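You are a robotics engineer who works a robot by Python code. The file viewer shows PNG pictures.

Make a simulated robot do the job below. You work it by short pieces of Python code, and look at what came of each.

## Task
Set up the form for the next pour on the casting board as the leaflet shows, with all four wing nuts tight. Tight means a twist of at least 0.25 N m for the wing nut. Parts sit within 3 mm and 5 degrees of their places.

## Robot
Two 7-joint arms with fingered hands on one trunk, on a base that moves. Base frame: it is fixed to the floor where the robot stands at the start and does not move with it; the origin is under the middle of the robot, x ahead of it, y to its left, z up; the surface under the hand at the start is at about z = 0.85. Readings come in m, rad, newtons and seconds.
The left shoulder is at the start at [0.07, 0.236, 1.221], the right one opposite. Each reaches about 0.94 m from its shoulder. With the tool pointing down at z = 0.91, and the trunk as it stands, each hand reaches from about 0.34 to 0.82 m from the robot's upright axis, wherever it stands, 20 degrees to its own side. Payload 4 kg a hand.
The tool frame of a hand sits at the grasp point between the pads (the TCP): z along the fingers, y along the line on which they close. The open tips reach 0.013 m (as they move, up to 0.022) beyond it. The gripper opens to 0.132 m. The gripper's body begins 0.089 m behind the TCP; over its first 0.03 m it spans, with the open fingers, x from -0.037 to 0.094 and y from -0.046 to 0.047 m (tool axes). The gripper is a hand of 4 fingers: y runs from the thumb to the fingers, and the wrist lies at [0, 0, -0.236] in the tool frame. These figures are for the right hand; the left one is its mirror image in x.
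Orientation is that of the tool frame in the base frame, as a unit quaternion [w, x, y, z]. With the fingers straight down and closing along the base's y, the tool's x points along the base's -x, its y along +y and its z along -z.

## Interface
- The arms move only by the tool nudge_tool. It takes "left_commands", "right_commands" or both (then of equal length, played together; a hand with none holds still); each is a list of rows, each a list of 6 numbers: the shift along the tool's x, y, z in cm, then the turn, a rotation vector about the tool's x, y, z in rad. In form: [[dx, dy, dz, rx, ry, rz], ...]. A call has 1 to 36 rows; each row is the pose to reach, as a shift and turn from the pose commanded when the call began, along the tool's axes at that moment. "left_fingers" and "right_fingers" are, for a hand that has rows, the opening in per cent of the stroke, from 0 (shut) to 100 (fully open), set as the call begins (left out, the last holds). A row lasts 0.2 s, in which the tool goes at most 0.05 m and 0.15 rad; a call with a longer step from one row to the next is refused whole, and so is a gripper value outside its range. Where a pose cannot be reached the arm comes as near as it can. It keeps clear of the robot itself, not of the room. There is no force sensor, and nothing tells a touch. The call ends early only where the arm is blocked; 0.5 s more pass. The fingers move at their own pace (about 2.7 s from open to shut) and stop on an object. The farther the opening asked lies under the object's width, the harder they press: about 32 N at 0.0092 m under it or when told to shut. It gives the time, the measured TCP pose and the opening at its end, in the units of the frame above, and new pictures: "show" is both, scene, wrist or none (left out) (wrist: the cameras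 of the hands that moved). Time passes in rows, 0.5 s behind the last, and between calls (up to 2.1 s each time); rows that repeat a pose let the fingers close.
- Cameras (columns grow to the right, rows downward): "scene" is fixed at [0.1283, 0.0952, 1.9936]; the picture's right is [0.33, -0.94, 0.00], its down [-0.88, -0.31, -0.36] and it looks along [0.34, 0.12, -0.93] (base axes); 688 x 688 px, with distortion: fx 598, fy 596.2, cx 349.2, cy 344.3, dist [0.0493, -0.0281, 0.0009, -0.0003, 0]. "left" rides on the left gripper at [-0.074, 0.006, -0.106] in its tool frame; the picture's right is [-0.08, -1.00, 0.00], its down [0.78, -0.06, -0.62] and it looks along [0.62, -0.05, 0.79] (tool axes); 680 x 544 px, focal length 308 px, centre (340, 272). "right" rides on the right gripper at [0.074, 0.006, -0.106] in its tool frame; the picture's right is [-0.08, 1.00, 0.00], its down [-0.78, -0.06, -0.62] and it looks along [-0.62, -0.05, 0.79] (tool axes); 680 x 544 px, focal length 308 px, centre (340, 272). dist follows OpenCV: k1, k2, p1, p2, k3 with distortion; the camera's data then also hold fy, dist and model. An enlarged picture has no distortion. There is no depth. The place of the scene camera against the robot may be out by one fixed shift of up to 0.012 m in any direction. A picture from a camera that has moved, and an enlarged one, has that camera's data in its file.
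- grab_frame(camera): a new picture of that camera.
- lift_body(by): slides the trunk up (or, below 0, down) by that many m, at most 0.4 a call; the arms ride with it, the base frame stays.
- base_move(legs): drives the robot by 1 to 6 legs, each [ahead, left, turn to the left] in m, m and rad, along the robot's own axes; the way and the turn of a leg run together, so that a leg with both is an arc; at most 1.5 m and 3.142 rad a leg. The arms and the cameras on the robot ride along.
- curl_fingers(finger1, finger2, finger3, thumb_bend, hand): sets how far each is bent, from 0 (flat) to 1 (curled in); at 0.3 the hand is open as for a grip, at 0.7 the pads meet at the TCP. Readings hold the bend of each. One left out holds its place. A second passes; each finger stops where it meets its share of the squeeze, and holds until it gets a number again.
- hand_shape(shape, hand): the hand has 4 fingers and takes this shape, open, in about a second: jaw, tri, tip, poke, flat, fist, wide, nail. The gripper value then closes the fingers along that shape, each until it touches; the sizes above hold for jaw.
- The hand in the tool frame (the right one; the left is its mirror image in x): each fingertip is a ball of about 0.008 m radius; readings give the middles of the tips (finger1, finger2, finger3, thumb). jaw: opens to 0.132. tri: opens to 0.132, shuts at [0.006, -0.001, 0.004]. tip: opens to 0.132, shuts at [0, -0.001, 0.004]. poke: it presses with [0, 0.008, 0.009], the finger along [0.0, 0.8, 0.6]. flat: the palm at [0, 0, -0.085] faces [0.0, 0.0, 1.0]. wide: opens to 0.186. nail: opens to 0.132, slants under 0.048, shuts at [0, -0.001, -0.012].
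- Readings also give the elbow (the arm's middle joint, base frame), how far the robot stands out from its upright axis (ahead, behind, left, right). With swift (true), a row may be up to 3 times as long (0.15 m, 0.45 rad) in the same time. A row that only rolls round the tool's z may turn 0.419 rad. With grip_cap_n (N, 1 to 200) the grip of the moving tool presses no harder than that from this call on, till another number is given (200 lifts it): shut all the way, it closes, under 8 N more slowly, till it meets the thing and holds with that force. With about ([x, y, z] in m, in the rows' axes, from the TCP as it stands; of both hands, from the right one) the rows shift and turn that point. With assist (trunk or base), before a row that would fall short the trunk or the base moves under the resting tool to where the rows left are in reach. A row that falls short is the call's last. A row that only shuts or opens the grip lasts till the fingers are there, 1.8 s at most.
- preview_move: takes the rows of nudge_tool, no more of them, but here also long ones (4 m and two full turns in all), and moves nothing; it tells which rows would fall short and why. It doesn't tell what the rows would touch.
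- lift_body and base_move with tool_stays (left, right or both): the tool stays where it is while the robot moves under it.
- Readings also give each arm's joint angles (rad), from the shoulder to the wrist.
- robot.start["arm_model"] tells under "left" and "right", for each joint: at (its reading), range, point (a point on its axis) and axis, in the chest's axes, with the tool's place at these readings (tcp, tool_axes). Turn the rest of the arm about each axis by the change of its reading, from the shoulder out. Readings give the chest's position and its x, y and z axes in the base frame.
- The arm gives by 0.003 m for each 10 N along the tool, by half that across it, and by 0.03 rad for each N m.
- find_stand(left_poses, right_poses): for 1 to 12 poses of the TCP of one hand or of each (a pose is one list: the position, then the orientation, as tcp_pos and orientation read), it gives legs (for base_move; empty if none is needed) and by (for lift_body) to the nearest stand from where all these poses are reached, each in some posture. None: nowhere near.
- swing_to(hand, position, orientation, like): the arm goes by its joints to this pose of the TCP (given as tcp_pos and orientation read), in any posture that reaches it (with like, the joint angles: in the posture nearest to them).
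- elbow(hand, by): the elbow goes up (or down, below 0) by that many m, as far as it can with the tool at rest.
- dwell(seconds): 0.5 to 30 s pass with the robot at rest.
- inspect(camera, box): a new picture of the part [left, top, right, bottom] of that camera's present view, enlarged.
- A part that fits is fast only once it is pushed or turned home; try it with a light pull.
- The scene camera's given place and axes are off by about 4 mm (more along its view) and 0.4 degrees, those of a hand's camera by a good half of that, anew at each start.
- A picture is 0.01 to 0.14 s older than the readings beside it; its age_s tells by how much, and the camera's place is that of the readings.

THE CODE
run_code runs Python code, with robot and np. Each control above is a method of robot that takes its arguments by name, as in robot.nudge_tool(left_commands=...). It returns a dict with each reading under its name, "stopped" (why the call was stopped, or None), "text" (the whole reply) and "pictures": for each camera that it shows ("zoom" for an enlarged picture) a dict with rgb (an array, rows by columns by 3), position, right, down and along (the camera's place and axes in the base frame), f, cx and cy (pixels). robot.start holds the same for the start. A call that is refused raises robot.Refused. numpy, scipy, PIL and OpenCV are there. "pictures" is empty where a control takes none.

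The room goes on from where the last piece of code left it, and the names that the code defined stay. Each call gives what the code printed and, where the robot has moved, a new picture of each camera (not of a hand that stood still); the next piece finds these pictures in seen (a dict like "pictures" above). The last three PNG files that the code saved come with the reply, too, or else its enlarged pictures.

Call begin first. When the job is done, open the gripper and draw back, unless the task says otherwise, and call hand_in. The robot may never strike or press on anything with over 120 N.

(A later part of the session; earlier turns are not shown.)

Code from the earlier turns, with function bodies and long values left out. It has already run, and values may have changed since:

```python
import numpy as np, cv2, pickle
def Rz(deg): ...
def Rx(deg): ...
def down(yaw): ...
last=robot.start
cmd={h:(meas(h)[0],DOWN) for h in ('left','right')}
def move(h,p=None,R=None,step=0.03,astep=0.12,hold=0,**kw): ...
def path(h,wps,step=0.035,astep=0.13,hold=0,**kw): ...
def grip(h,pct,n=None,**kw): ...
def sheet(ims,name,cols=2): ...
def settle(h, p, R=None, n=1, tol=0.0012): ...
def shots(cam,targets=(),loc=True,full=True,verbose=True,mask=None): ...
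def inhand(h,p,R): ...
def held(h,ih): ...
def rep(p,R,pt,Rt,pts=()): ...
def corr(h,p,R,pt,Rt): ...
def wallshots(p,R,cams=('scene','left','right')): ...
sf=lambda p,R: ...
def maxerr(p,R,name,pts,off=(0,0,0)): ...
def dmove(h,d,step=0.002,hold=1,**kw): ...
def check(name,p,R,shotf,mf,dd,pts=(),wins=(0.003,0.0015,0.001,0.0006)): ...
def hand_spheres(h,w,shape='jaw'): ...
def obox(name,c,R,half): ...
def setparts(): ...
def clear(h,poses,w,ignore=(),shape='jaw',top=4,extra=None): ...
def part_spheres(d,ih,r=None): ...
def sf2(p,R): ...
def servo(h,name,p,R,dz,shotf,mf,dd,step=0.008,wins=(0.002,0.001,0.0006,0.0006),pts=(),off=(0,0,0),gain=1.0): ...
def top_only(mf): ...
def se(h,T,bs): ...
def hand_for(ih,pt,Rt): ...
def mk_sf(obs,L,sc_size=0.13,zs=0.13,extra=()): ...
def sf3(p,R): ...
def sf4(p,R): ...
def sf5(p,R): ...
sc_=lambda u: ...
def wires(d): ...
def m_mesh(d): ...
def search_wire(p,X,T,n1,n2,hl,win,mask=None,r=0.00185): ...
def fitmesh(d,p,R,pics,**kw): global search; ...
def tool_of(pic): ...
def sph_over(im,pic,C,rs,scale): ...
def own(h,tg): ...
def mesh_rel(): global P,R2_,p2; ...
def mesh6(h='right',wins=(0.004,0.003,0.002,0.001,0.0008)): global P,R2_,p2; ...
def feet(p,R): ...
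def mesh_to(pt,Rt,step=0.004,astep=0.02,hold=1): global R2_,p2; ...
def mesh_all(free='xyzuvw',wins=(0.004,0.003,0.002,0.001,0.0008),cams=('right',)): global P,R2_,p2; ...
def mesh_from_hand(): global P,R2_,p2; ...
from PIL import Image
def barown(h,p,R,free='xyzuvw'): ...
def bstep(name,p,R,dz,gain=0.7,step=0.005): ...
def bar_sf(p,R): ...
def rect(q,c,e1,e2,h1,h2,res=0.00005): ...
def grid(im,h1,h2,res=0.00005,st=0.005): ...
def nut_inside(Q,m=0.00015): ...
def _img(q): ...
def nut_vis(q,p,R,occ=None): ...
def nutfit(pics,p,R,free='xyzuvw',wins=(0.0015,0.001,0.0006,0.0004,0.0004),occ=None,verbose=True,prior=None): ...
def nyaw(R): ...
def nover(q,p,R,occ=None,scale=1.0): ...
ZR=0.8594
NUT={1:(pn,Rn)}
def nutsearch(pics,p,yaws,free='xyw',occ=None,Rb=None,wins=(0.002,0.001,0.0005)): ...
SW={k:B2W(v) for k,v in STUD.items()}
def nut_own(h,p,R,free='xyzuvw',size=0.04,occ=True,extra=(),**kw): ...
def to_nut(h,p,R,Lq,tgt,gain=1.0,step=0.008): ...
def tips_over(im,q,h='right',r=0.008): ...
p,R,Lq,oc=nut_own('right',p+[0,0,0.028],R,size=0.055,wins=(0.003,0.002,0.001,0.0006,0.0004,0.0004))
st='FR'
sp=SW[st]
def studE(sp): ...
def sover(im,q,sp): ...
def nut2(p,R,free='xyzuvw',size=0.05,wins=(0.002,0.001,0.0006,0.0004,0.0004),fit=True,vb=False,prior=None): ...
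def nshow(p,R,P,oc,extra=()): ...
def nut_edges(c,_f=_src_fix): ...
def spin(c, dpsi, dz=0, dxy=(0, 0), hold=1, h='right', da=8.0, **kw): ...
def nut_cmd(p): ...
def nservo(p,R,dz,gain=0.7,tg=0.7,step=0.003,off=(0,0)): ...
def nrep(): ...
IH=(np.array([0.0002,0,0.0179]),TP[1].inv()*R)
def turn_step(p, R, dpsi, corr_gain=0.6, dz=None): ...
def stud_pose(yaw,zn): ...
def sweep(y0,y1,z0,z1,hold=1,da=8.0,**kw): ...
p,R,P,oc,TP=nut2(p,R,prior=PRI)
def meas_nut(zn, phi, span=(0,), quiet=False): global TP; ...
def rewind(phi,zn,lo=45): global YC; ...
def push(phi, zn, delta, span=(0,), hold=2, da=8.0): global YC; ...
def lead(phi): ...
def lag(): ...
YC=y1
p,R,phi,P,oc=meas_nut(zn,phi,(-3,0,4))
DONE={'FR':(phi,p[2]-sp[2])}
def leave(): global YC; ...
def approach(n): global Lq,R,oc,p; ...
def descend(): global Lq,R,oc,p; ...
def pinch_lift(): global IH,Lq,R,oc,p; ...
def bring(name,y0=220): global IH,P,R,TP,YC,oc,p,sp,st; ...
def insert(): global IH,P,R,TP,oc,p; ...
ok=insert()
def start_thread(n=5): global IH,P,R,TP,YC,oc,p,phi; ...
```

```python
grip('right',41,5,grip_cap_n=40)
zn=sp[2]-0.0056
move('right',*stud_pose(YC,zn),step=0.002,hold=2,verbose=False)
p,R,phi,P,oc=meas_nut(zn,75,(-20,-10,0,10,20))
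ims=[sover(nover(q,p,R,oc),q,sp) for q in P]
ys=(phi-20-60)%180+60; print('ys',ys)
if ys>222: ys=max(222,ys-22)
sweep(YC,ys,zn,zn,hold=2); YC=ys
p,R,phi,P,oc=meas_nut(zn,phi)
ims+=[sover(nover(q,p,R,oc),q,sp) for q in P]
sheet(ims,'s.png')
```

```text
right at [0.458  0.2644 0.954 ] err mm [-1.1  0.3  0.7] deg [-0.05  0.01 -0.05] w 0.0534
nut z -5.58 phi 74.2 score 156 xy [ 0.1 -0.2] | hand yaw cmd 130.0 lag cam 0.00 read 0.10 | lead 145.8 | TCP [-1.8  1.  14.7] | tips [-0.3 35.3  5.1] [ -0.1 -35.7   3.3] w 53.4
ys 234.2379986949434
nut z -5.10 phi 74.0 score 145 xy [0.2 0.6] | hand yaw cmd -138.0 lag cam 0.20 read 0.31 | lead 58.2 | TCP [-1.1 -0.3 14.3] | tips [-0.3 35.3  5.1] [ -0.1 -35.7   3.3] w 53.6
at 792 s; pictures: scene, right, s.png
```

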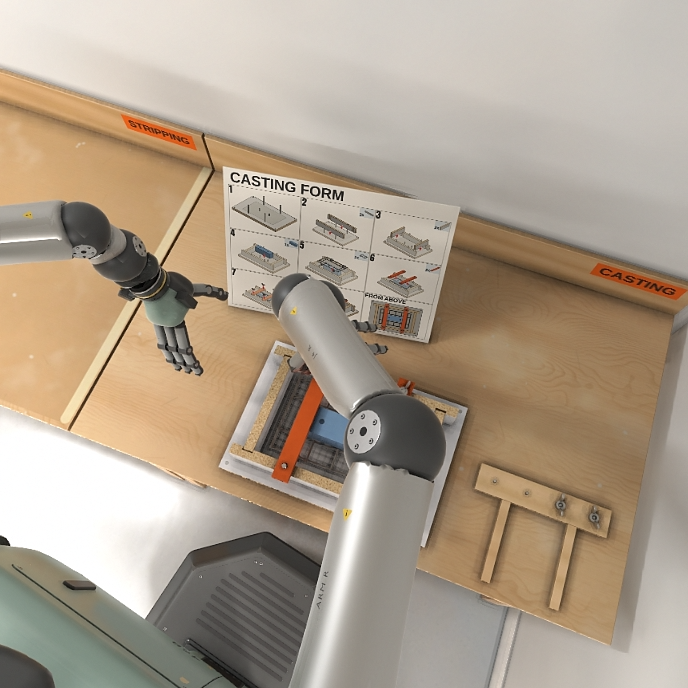

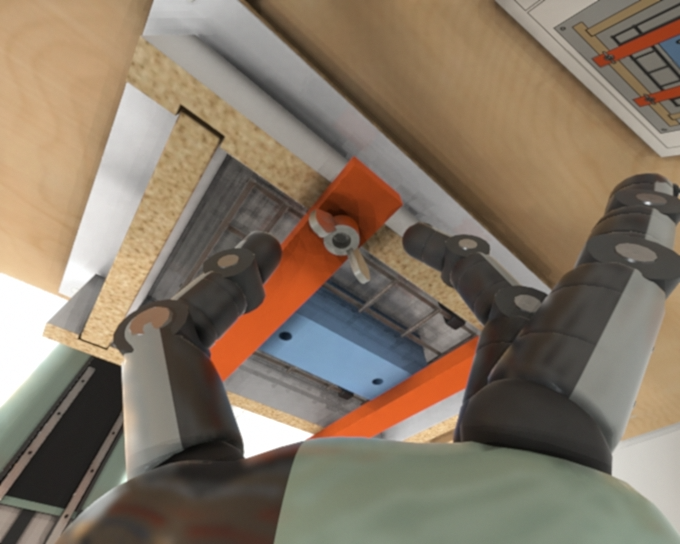

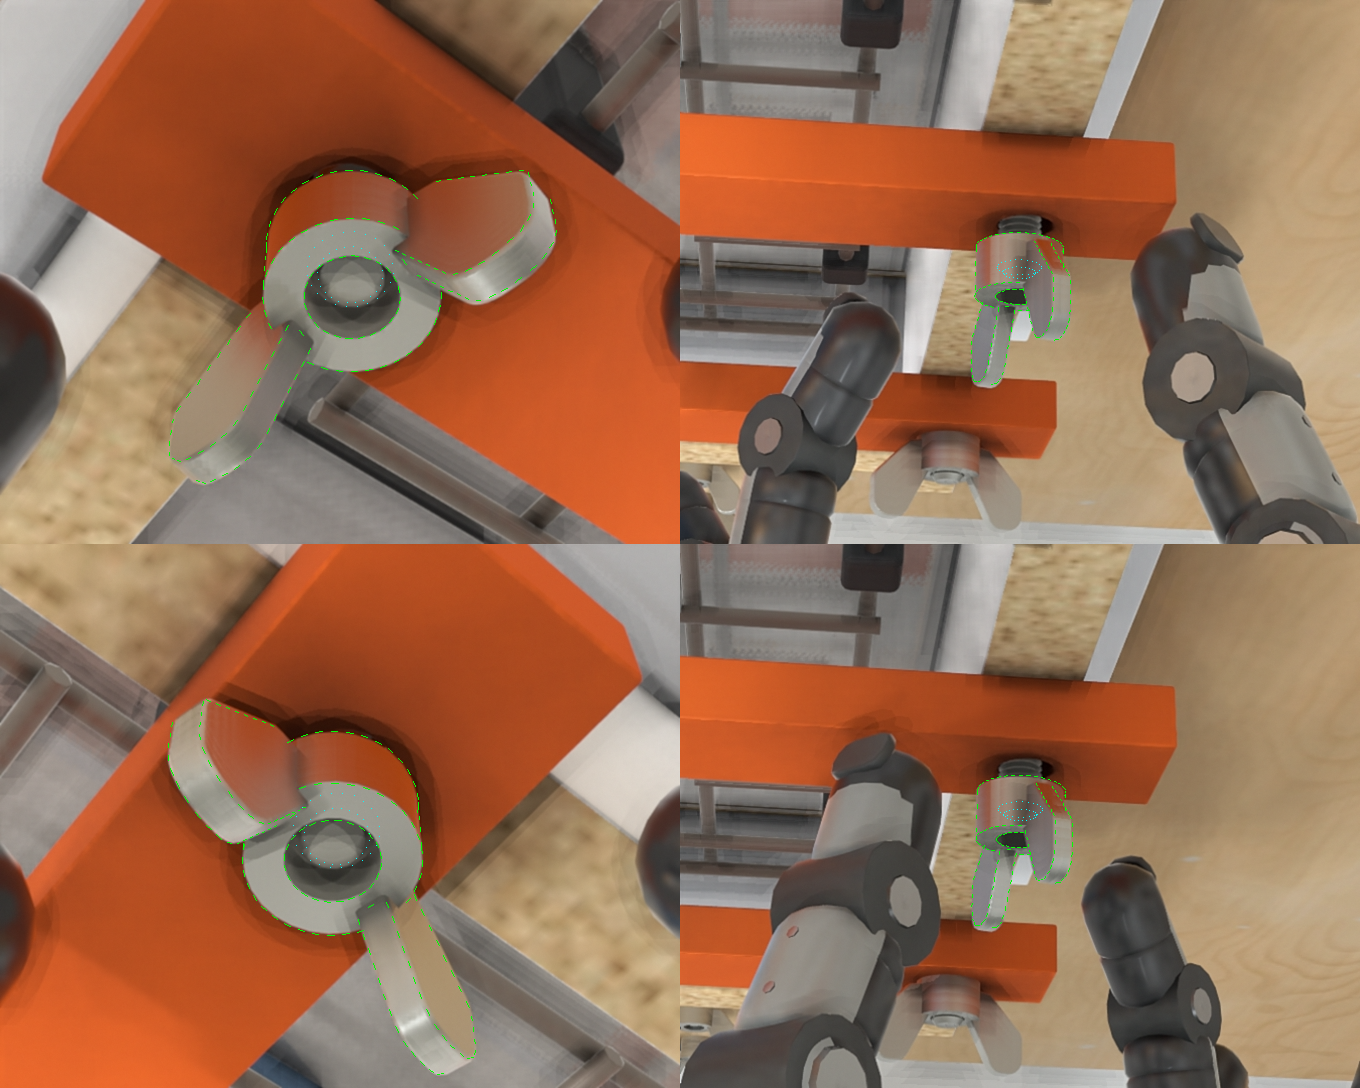

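```python
OFF=np.array([-0.0002,0.0,-0.0003])
move('right',*stud_pose(YC,zn),step=0.002,hold=1,verbose=False)
grip('right',15,4)
p,R,phi,P,oc=push(phi,zn,70,(0,10))
ims=[sover(nover(q,p,R,oc),q,sp) for q in P]
if 25<lead(phi)<42:
    p,R,phi,P,oc=push(phi,p[2],154,(0,10))
    ims+=[sover(nover(q,p,R,oc),q,sp) for q in P]
sheet(ims,'s.png')
```

```text
right at [0.4595 0.2645 0.9567] err mm [ 0.2 -0.7  0.1] deg [-0.08  0.21  0.2 ] w 0.0204
nut z -5.39 phi 4.9 score 125 xy [0.5 0.1] | hand yaw cmd 126.0 lag cam 0.11 read 0.04 | lead 31.2 | TCP [-0.   0.9 13.4] | tips [ 0.3 18.8  6.4] [  0.2 -18.8   4. ] w 18.7
nut z -5.85 phi -148.8 score 126 xy [-0.5  0.4] | hand yaw cmd -27.1 lag cam 0.21 read 0.26 | lead 31.9 | TCP [ 1.7  1.2 13.4] | tips [ 0.4 18.1  3.9] [  0.2 -18.8   4. ] w 21.1
at 803 s; pictures: scene, right, s.png
```

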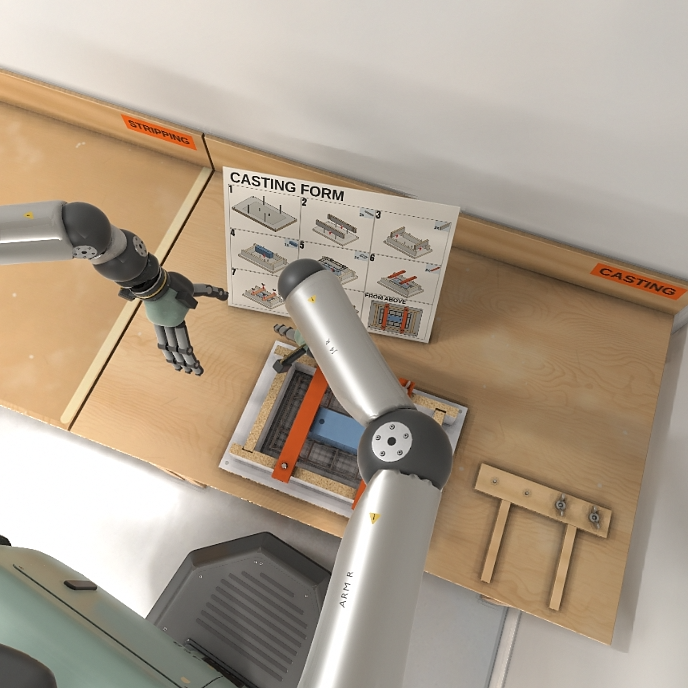

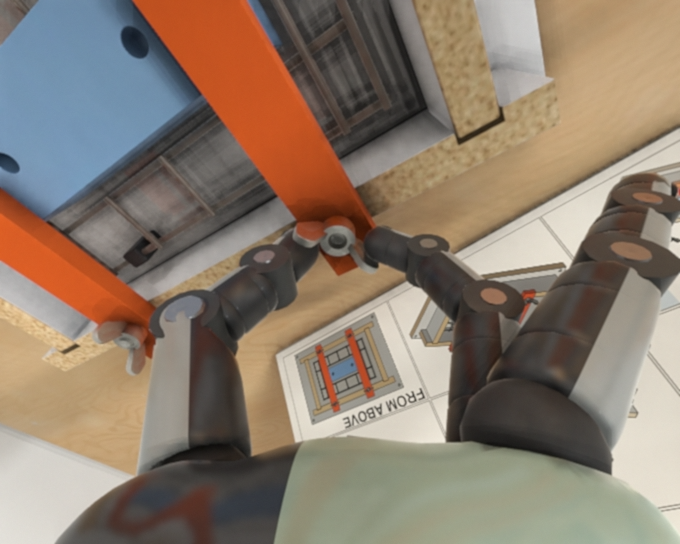

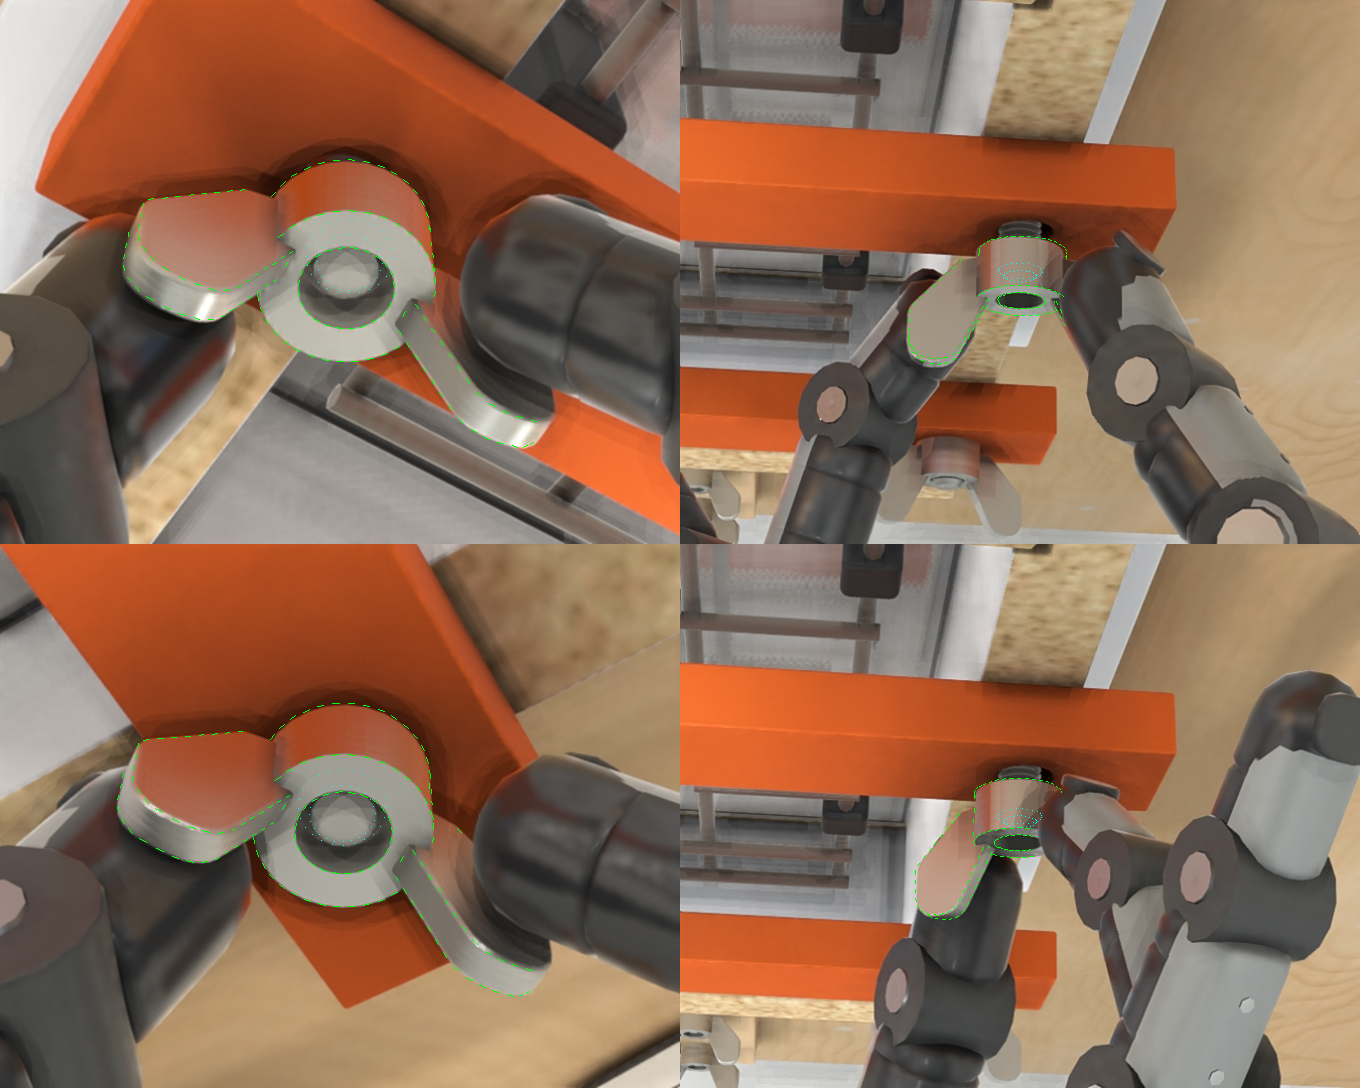

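```python
OFF=np.array([0.0005,0.0005,-0.0003])
_grip=grip
def rewind(phi,zn,lo=45):
    global YC
    _grip('right',41,3,verbose=False)
    ys=(phi-20-lo)%180+lo
    sweep(YC,ys,zn,zn,hold=1); YC=ys
    _grip('right',15,3,verbose=False)
def run_down(nmax,zstop=-0.0096):
    global p,R,phi,P,oc
    for k in range(nmax):
        if p[2]-sp[2]<zstop: break
        zn=p[2]; rewind(phi,zn)
        p,R,phi,P,oc=push(phi,zn,180,(0,10))
        if lead(phi)<27 or lag()>0.45 or lead(phi)>45: print('resists'); break
        if p[2]>zn-0.0002: print('not travelling?'); break
run_down(6)
nshow(p,R,P,oc)
```

```text
nut z -6.45 phi -328.5 score 108 xy [-0.6  0.3] | hand yaw cmd -26.8 lag cam -0.08 read -0.04 | lead 31.7 | TCP [-0.2 -0.  12.4] | tips [-0.6 18.   5. ] [  0.  -19.7   3.8] w 19.5
nut z -7.08 phi -508.3 score 101 xy [-0.7  0.3] | hand yaw cmd -26.5 lag cam 0.26 read 0.29 | lead 32.1 | TCP [-0.6 -0.4 12.6] | tips [-0.1 17.9  5.2] [  0.1 -18.9   4. ] w 17.5
nut z -7.85 phi -688.8 score 107 xy [-0.4  0.1] | hand yaw cmd -26.3 lag cam 0.10 read 0.10 | lead 32.5 | TCP [-0.1 -0.1 11.8] | tips [-0.1 16.6  5. ] [  0.1 -19.4   4. ] w 19.8
nut z -8.48 phi -868.3 score 124 xy [-0.3  0.1] | hand yaw cmd -26.8 lag cam 0.10 read 0.18 | lead 31.6 | TCP [-0.1 -0.4 11.2] | tips [-0.3 18.   4.7] [  0.  -19.8   2.5] w 20.8
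nut z -8.96 phi -1047.2 score 100 xy [-0.6  0.3] | hand yaw cmd -26.3 lag cam 0.14 read 0.18 | lead 31.1 | TCP [-0.1 -0.3  9.9] | tips [-0.2 18.1  5.4] [ -0.5 -19.7   4.3] w 19.2
nut z -9.71 phi -1228.3 score 103 xy [-0.5  0.2] | hand yaw cmd -25.2 lag cam 0.34 read 0.41 | lead 33.4 | TCP [-0.   0.1  9.4] | tips [ 0.2 16.9  5. ] [ -0.4 -19.4   4.1] w 17.4
at 904 s; pictures: scene, right, s.png
```

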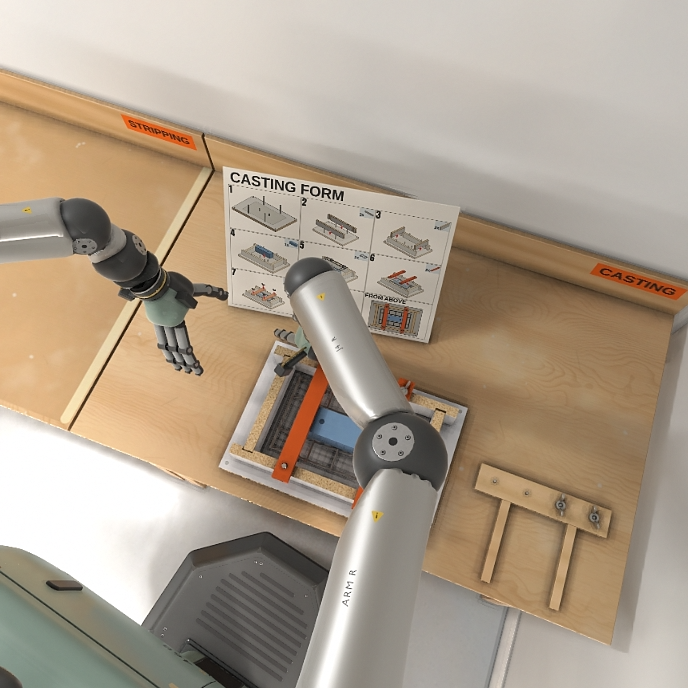

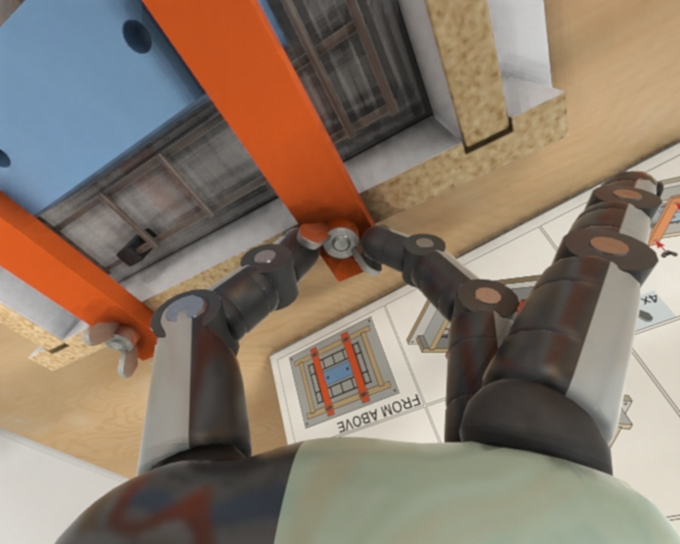

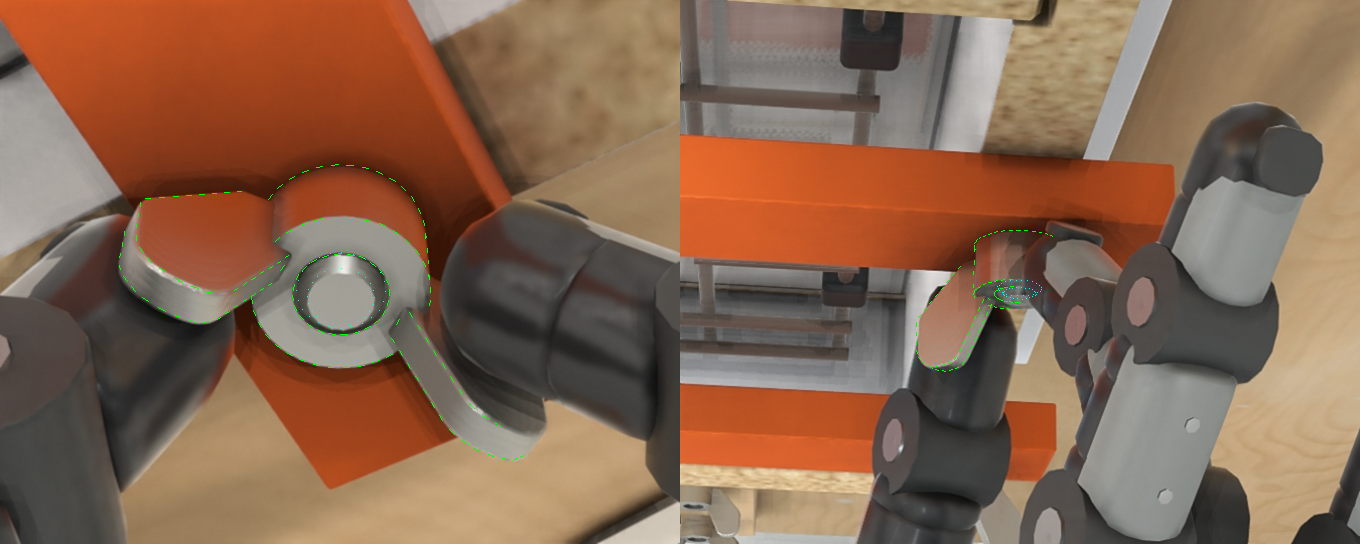

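```python
def tighten(target=1.05,nmax=26):
    global p,R,phi,P,oc,YC
    zn=min(p[2],sp[2]-0.0100); rewind(phi,zn,lo=60)
    p,R,phi,P,oc=push(phi,zn,10,(0,8))
    lags=[lag()]
    for k in range(nmax):
        if (len(lags)>1 and np.mean(lags[-2:])>target) or lags[-1]>target+0.3: return True
        if lead(phi)<15 or lead(phi)>60: print('fingers giving'); return False
        stp=20 if max(lags[-2:])<0.45 else 10
        if YC-stp<-92:
            rewind(phi,zn,lo=60); p,R,phi,P,oc=push(phi,zn,4,(0,6)); lags.append(lag()); continue
        y1=YC-stp; sweep(YC,y1,zn,zn,hold=2,da=5); YC=y1
        p,R,phi,P,oc=meas_nut(zn,phi-stp+1,(-2,5)); lags.append(lag())
    return False
def back_off():
    global p,R,phi,P,oc,YC
    zn=min(p[2],sp[2]-0.0100); ph0=phi
    y1=YC+35; sweep(YC,y1,zn,zn,hold=1,da=5); YC=y1
    y1=YC-8; sweep(YC,y1,zn,zn,hold=2,da=4); YC=y1
    p,R,phi,P,oc=meas_nut(zn,phi,(-3,0,4)); print('nut moved by',round(phi-ph0,1))
    DONE[st]=(phi,p[2]-sp[2])
ok=tighten(); print(ok)
ims=[sover(nover(q,p,R,oc),q,sp) for q in P]
if ok: back_off()
sheet(ims+[sover(nover(q,p,R,oc),q,sp) for q in P],'s.png')
```

```text
nut z -9.90 phi -1236.5 score 120 xy [ 0.3 -0.1] | hand yaw cmd 143.7 lag cam 0.20 read 0.14 | lead 30.4 | TCP [-0.6 -0.1  9.5] | tips [-0.1 18.5  4.5] [ -0.5 -19.5   4.5] w 20.7
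nut z -9.95 phi -1258.0 score 130 xy [ 0.3 -0.2] | hand yaw cmd 123.7 lag cam -0.04 read 0.04 | lead 31.7 | TCP [-0.7  0.1  9.9] | tips [-0.1 18.5  4.5] [ -0.5 -19.5   4.5] w 19.3
nut z -10.06 phi -1280.8 score 148 xy [0.2 0.2] | hand yaw cmd 103.7 lag cam 0.15 read 0.06 | lead 34.7 | TCP [-0.3 -0.1  9.5] | tips [-0.1 18.5  4.5] [  0.3 -19.4   2.3] w 20.4
nut z -10.05 phi -1299.4 score 148 xy [-0.  -0.1] | hand yaw cmd 83.7 lag cam -0.03 read 0.09 | lead 33.2 | TCP [-1.  -0.2  9.6] | tips [-0.1 18.5  4.5] [ -0.5 -20.3   3.7] w 20.3
nut z -10.28 phi -1317.0 score 142 xy [0.2 0. ] | hand yaw cmd 63.7 lag cam -0.09 read 0.01 | lead 30.7 | TCP [-0.3  0.5  9.8] | tips [-0.1 18.5  4.5] [ -0.3 -18.8   3.6] w 19.9
nut z -9.80 phi -1336.0 score 126 xy [-0.1  0.9] | hand yaw cmd 43.7 lag cam -0.02 read 0.04 | lead 29.7 | TCP [-0.4  1.3 10.5] | tips [-0.1 18.5  4.5] [ -0.1 -20.3   3.3] w 20.0
nut z -10.01 phi -1354.7 score 93 xy [-0.1  0.4] | hand yaw cmd 23.7 lag cam -0.09 read -0.10 | lead 28.3 | TCP [ 0.3  0.7 10. ] | tips [ 0.6 18.   6.4] [ -0.1 -19.    4.2] w 18.8
nut z -10.11 phi -1373.1 score 89 xy [-0.   0.1] | hand yaw cmd 3.7 lag cam 0.27 read 0.38 | lead 27.1 | TCP [0.5 0.1 9.8] | tips [ 0.  17.7  5.3] [  0.3 -19.7   3.9] w 19.3
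nut z -10.24 phi -1392.2 score 90 xy [-0.1  0.2] | hand yaw cmd -16.3 lag cam 0.11 read 0.15 | lead 26.1 | TCP [ 0.4 -0.1  9.3] | tips [ 0.  17.7  5.3] [ -0.4 -19.5   3.7] w 20.6
nut z -10.27 phi -1411.1 score 115 xy [-0.   0.2] | hand yaw cmd -36.3 lag cam 0.38 read 0.36 | lead 25.2 | TCP [ 0.2 -0.5  9.7] | tips [ 0.4 18.6  4.4] [  0.  -20.3   3.3] w 19.6
nut z -10.53 phi -1430.2 score 125 xy [ 0.1 -0. ] | hand yaw cmd -56.3 lag cam 0.87 read 0.97 | lead 24.8 | TCP [ 0.7 -0.4  9.1] | tips [-0.5 18.5  5.3] [ -0.5 -19.6   3.6] w 22.2
nut z -10.35 phi -1440.5 score 132 xy [-0.   0.2] | hand yaw cmd -66.3 lag cam 0.52 read 0.75 | lead 24.8 | TCP [ 0.1 -0.7  9.6] | tips [ 0.1 18.8  6.1] [  0.2 -20.7   4.1] w 20.5
nut z -9.57 phi -1449.2 score 126 xy [-0.2  0.8] | hand yaw cmd -76.3 lag cam 0.76 read 0.79 | lead 23.7 | TCP [ 0.1 -0.6  9.5] | tips [-0.4 19.4  5.2] [  0.2 -20.7   4.1] w 20.7
nut z -10.29 phi -1457.4 score 112 xy [0.1 0.3] | hand yaw cmd -86.3 lag cam 1.01 read 1.03 | lead 22.1 | TCP [ 0.2 -0.4  9.7] | tips [-0.4 19.4  5.2] [  0.2 -20.7   4.1] w 20.7
nut z -10.67 phi -1457.0 score 142 xy [0.2 0.1] | hand yaw cmd 100.6 lag cam -0.06 read 0.06 | lead 27.6 | TCP [-2.   1.1  9.1] | tips [-0.1 18.3  5. ] [ -0.1 -20.6   4.2] w 21.6
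nut z -10.09 phi -1461.5 score 120 xy [0.5 0.5] | hand yaw cmd 90.6 lag cam 0.90 read 0.97 | lead 23.0 | TCP [-1.6  2.1 10.3] | tips [ 0.  19.6  6.5] [ -0.2 -20.4   4.3] w 20.1
nut z -10.21 phi -1470.6 score 126 xy [ 0.4 -0.3] | hand yaw cmd 80.6 lag cam 1.41 read 1.49 | lead 22.6 | TCP [-1.5  1.8  9.9] | tips [ 0.  19.6  6.5] [ -0.2 -20.4   4.3] w 21.3
True
nut z -10.34 phi -1468.7 score 118 xy [0.6 0.1] | hand yaw cmd 107.6 lag cam -0.08 read 0.01 | lead 46.3 | TCP [-1.9  0.5  9. ] | tips [-0.1 17.6  5.9] [  0.  -18.7   3.7] w 18.9
nut moved by 1.9
at 952 s; pictures: scene, right, s.png
```

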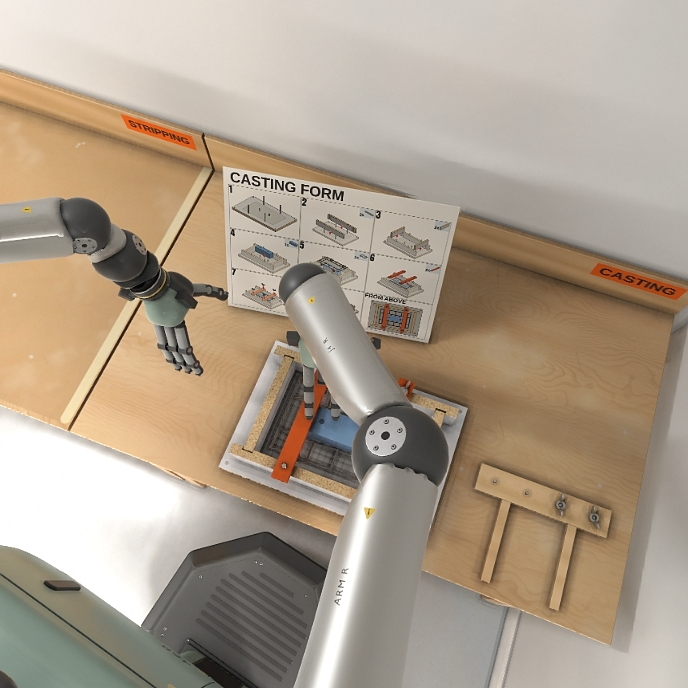

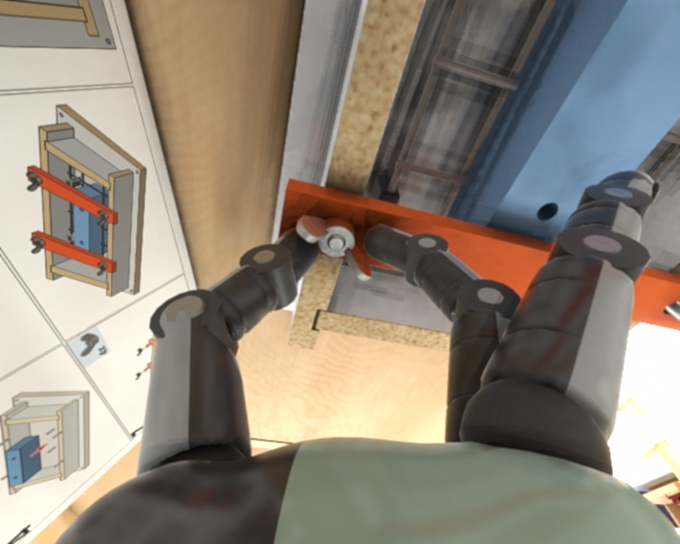

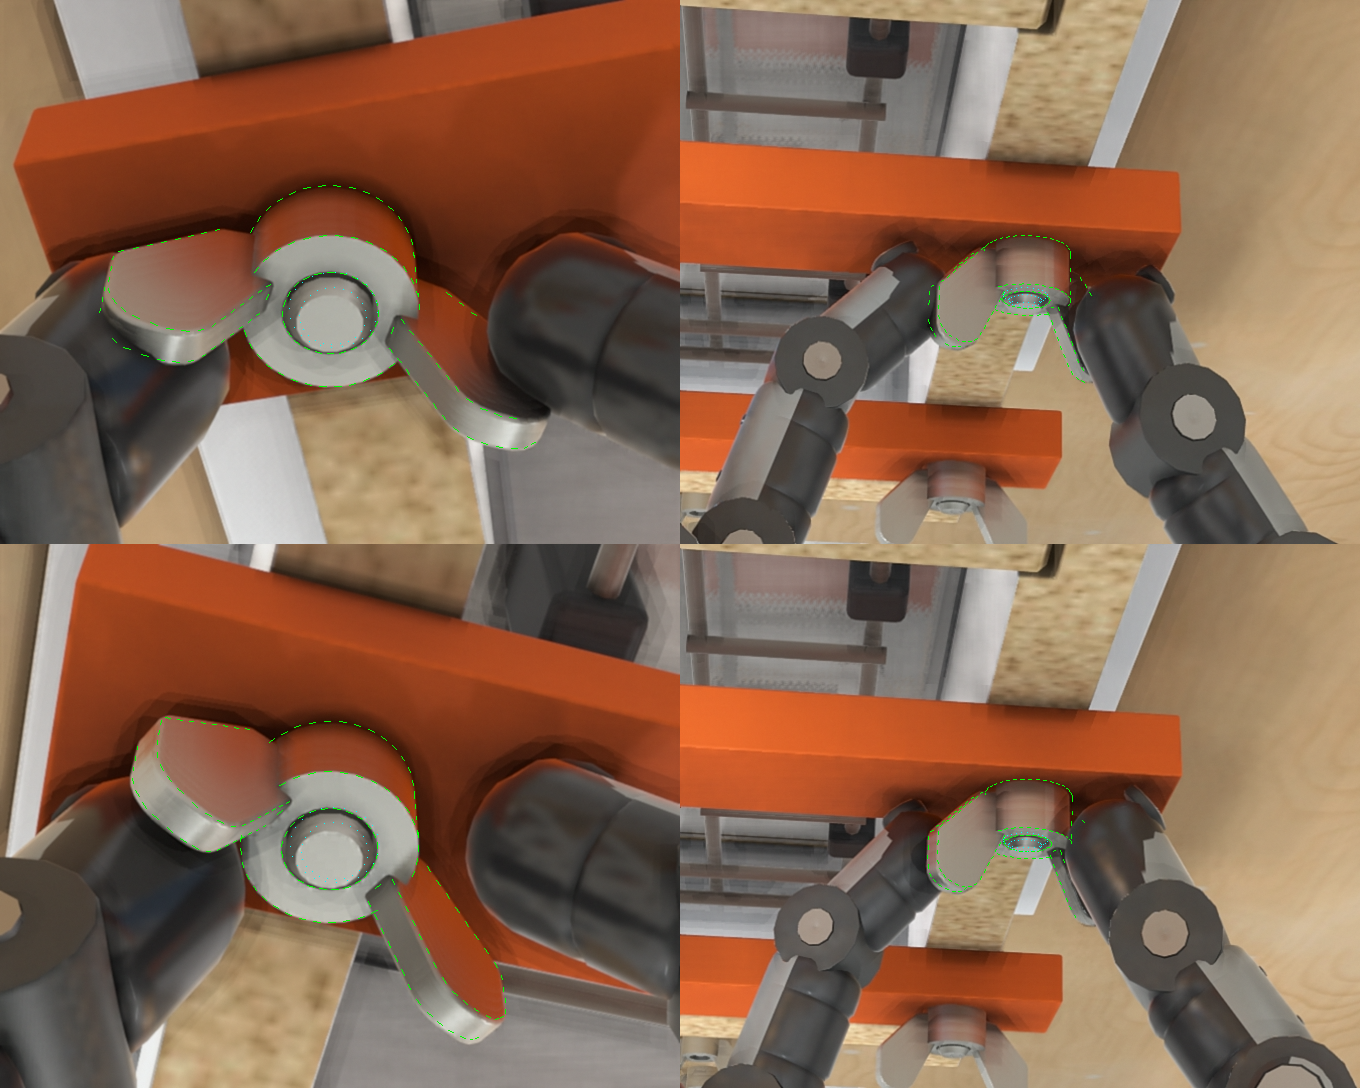

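```python
leave()
se('left',[(np.array([0.28,0.485,0.99]),Rx(-20)*down(90)),(np.array([0.28,0.335,1.0]),Rx(-20)*down(90)),(np.array([0.32,0.335,1.0]),Rx(-20)*down(90))],[(-0.124,0.31,-0.2,1.38)])
approach(3)
S=shots('scene',[([0.37,-0.272,0.87],0.05)],full=False)
Rr=shots('right',[([0.37,-0.272,0.87],0.05)],loc=False)
r=nutsearch([Rr[1]],[0.3695,-0.2718,ZR],(-30,-20,-10,0,10,20,30)); NUT[4]=r[:2]
sheet([tips_over(nover(Lq[1],p,R,oc),Lq[1]),nover(Rr[1],*NUT[4])],'s.png')
```

```text
right at [0.456  0.2647 0.95  ] err mm [-1.5 -0.3 -2. ] deg [-0.02  0.16  0.08] w 0.0487
left (-0.124, 0.31, -0.2, 1.38) [(0.0, 0.21, 4, [0.16, 0.83, 1.36]), (0.0, 0.25, 4, [0.28, 0.72, 1.35]), (0.0, 0.37, 4, [0.28, 0.72, 1.35])]
right at [ 0.3699 -0.2115  0.9135] err mm [ 0.4 -0.7 -1.9] deg [ 0.09 -0.08  0.21] w 0.0487
[0.1226, -0.1991, 1.3825]
nut [ 0.3702 -0.2121  0.8594] tilt [0. 0.] yaw 6.9 [(119, 161)] score 88.9 sd [0.03 0.02 0.17]
  in tool mm [ 2.1  0.9 56.4] axis [-0.3 -0.1] wing [0.1 0.1]
nut [ 0.3702 -0.2122  0.8596] tilt [0. 0.] yaw 6.8 [(109, 161)] score 83.7 sd [0.03 0.19 0.4  0.16]
  in tool mm [ 2.2  0.9 56.3] axis [-0.3 -0.1] wing [0.2 0.1]
nut [ 0.3689 -0.2722  0.8594] tilt [0. 0.] yaw 21.6 [(93, 154)] score 70.4 sd [0.03 0.02 0.17]
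at 962 s; pictures: scene, right, s.png
```

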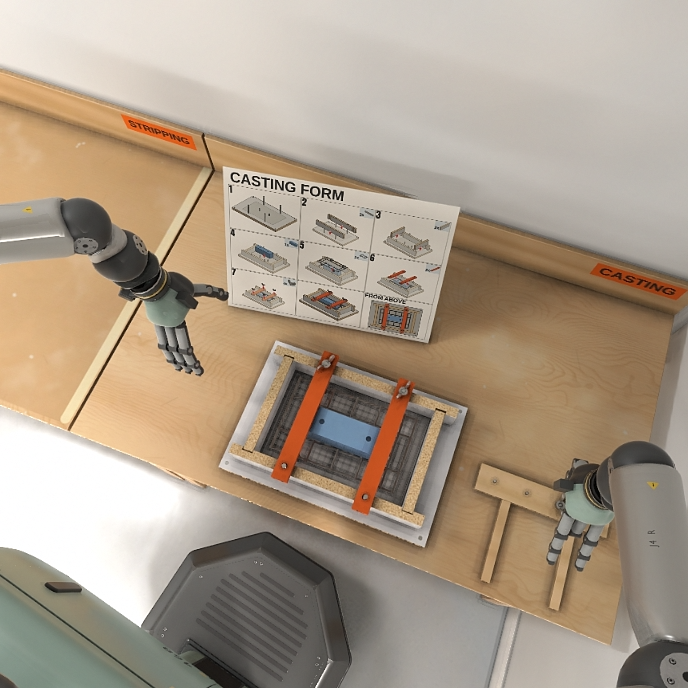

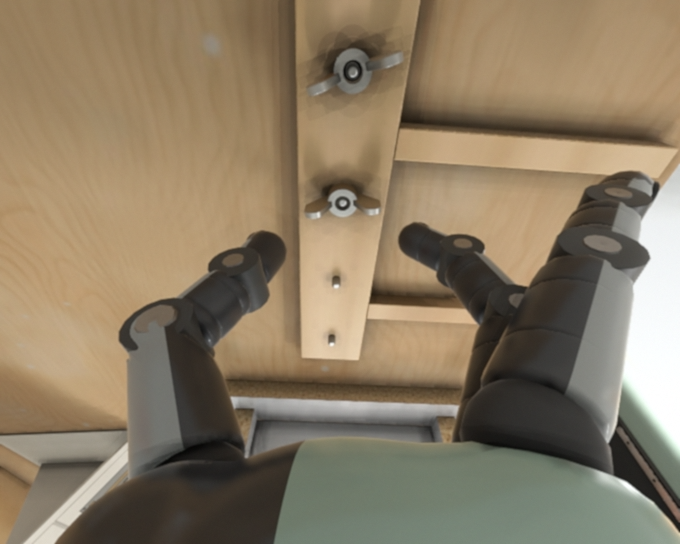

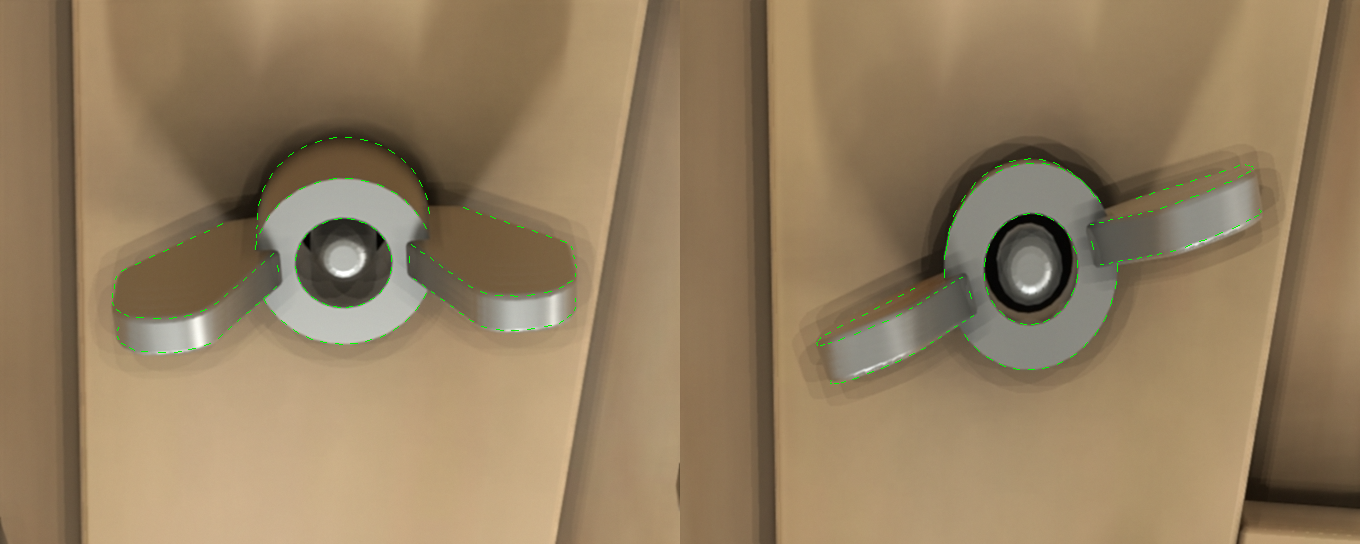

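```python
def pinch_lift():
    global p,R,Lq,oc,IH
    grip('right',0,10,grip_cap_n=7)
    p,R,Lq,oc=nut_own('right',p,R,size=0.055,wins=(0.002,0.001,0.0006,0.0004,0.0004))
    if not 0.033<last['right_gripper_width']<0.041: print('bad width'); return False
    dmove('right',[0,0,0.028],step=0.004,hold=2)
    p,R,Lq,oc=nut_own('right',p+[0,0,0.028],R,size=0.055,wins=(0.003,0.002,0.001,0.0006,0.0004,0.0004))
    tp,tR=tool_of(Lq[0]); IH=(tR.inv().apply(p-tp),tR.inv()*R)
    return True
if descend(): pinch_lift()
sheet([tips_over(nover(Lq[1],p,R,oc),Lq[1]),Image.fromarray(Lq[0]['rgb'])],'s.png')
```

```text
nut [ 0.3697 -0.2117  0.8586] tilt [0. 0.] yaw 6.9 [(123, 160)] score 95.5 sd [0.03 0.17 0.3  0.19]
  in tool mm [ 0.2 -1.6 33.5] axis [-0.1 -0.1] wing [0.2 0.1]
nut [ 0.3701 -0.2119  0.8583] tilt [0. 0.] yaw 7.0 [(115, 160)] score 89.1 sd [0.03 0.18 0.29 0.2 ]
  in tool mm [ 0.7 -0.1 18.8] axis [-0.2 -0.2] wing [0.1 0.2]
right at [ 0.3688 -0.2134  0.8783] err mm [-0.7 -0.4 -1. ] deg [ 0.09 -0.08  0.21] w 0.0
nut [ 0.3709 -0.212   0.8585] tilt [ 3.1 -2.1] yaw 11.2 [(12, 89)] score 6.9 sd [0.42 2.28 4.19 3.27 4.9  2.78]
  in tool mm [ 0.4 -2.4 19.6] axis [ 2.3 -2.8] wing [-4.2  2.7]
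bad width
at 968 s; pictures: scene, right, s.png
```

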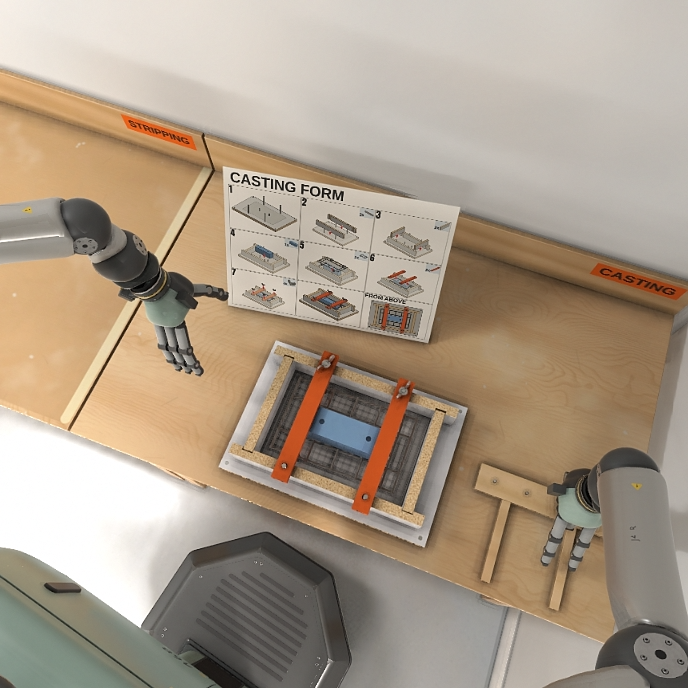

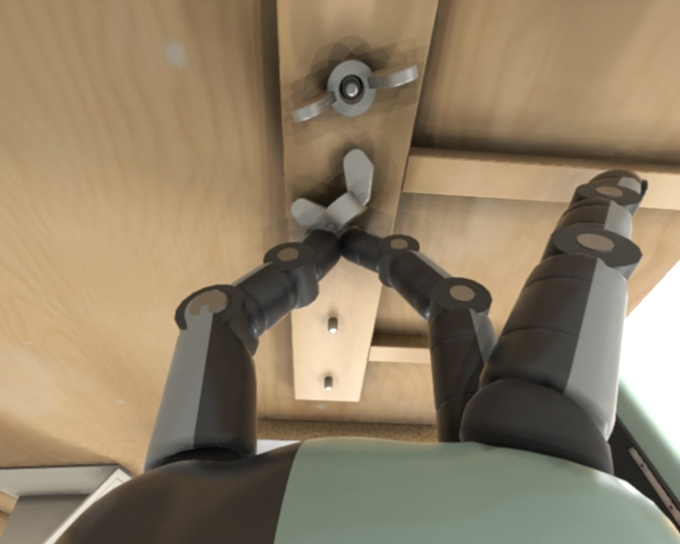

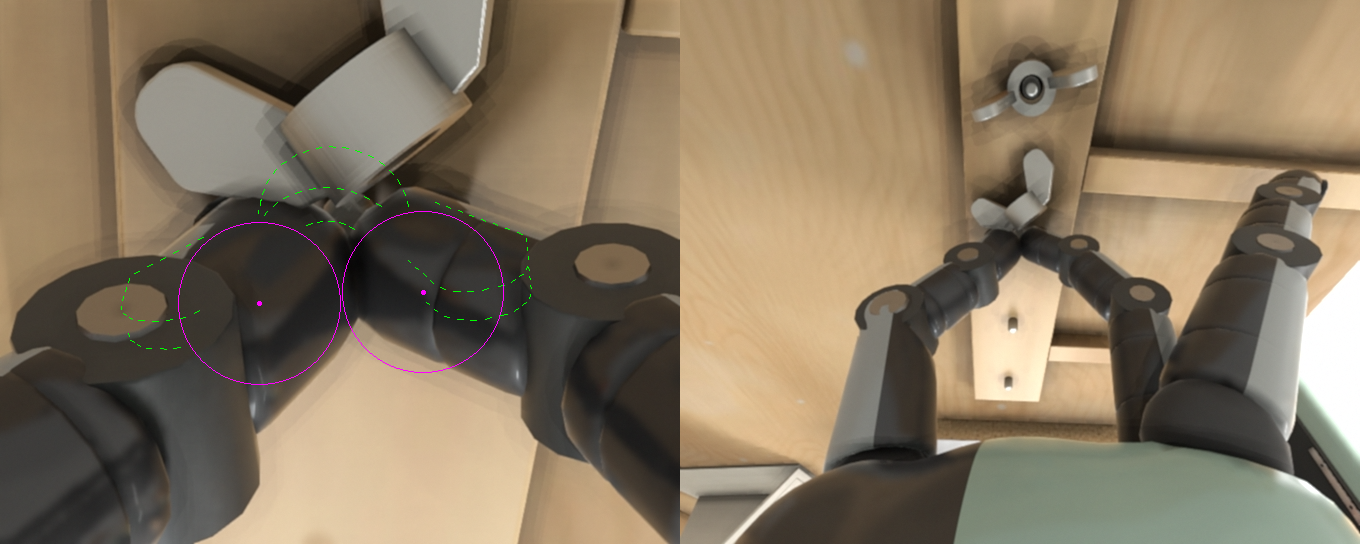

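```python
dmove('right',[0,0.002,0.012],step=0.002,hold=0)
dmove('right',[0,0.004,0.030],step=0.005,hold=1)
grip('right',45,5,grip_cap_n=20)
c=np.array([0.372,-0.232,0.867])
Rr=shots('right',[(c,0.05)],loc=False)
move('right',[0.37,-0.10,1.0],down(90),hold=1)
S=shots('scene',[(c,0.05)],full=False)
sheet([Image.fromarray(q['rgb']) for q in (Rr[0],Rr[1],S[0])],'s.png')
```

```text
right at [ 0.3687 -0.2108  0.8897] err mm [-0.8  0.2 -1.6] deg [ 0.17 -0.15  0.21] w 0.0
right at [ 0.369  -0.208   0.9203] err mm [-0.5 -1.  -1. ] deg [ 0.09 -0.08  0.21] w 0.0
right at [ 0.369  -0.2079  0.9202] err mm [-0.5 -0.9 -1.1] deg [ 0.09 -0.08  0.21] w 0.0592
right at [ 0.3695 -0.1007  0.9988] err mm [-0.5 -0.7 -1.2] deg [-0.08 -0.08  0.  ] w 0.0592
at 975 s; pictures: scene, right, s.png
```

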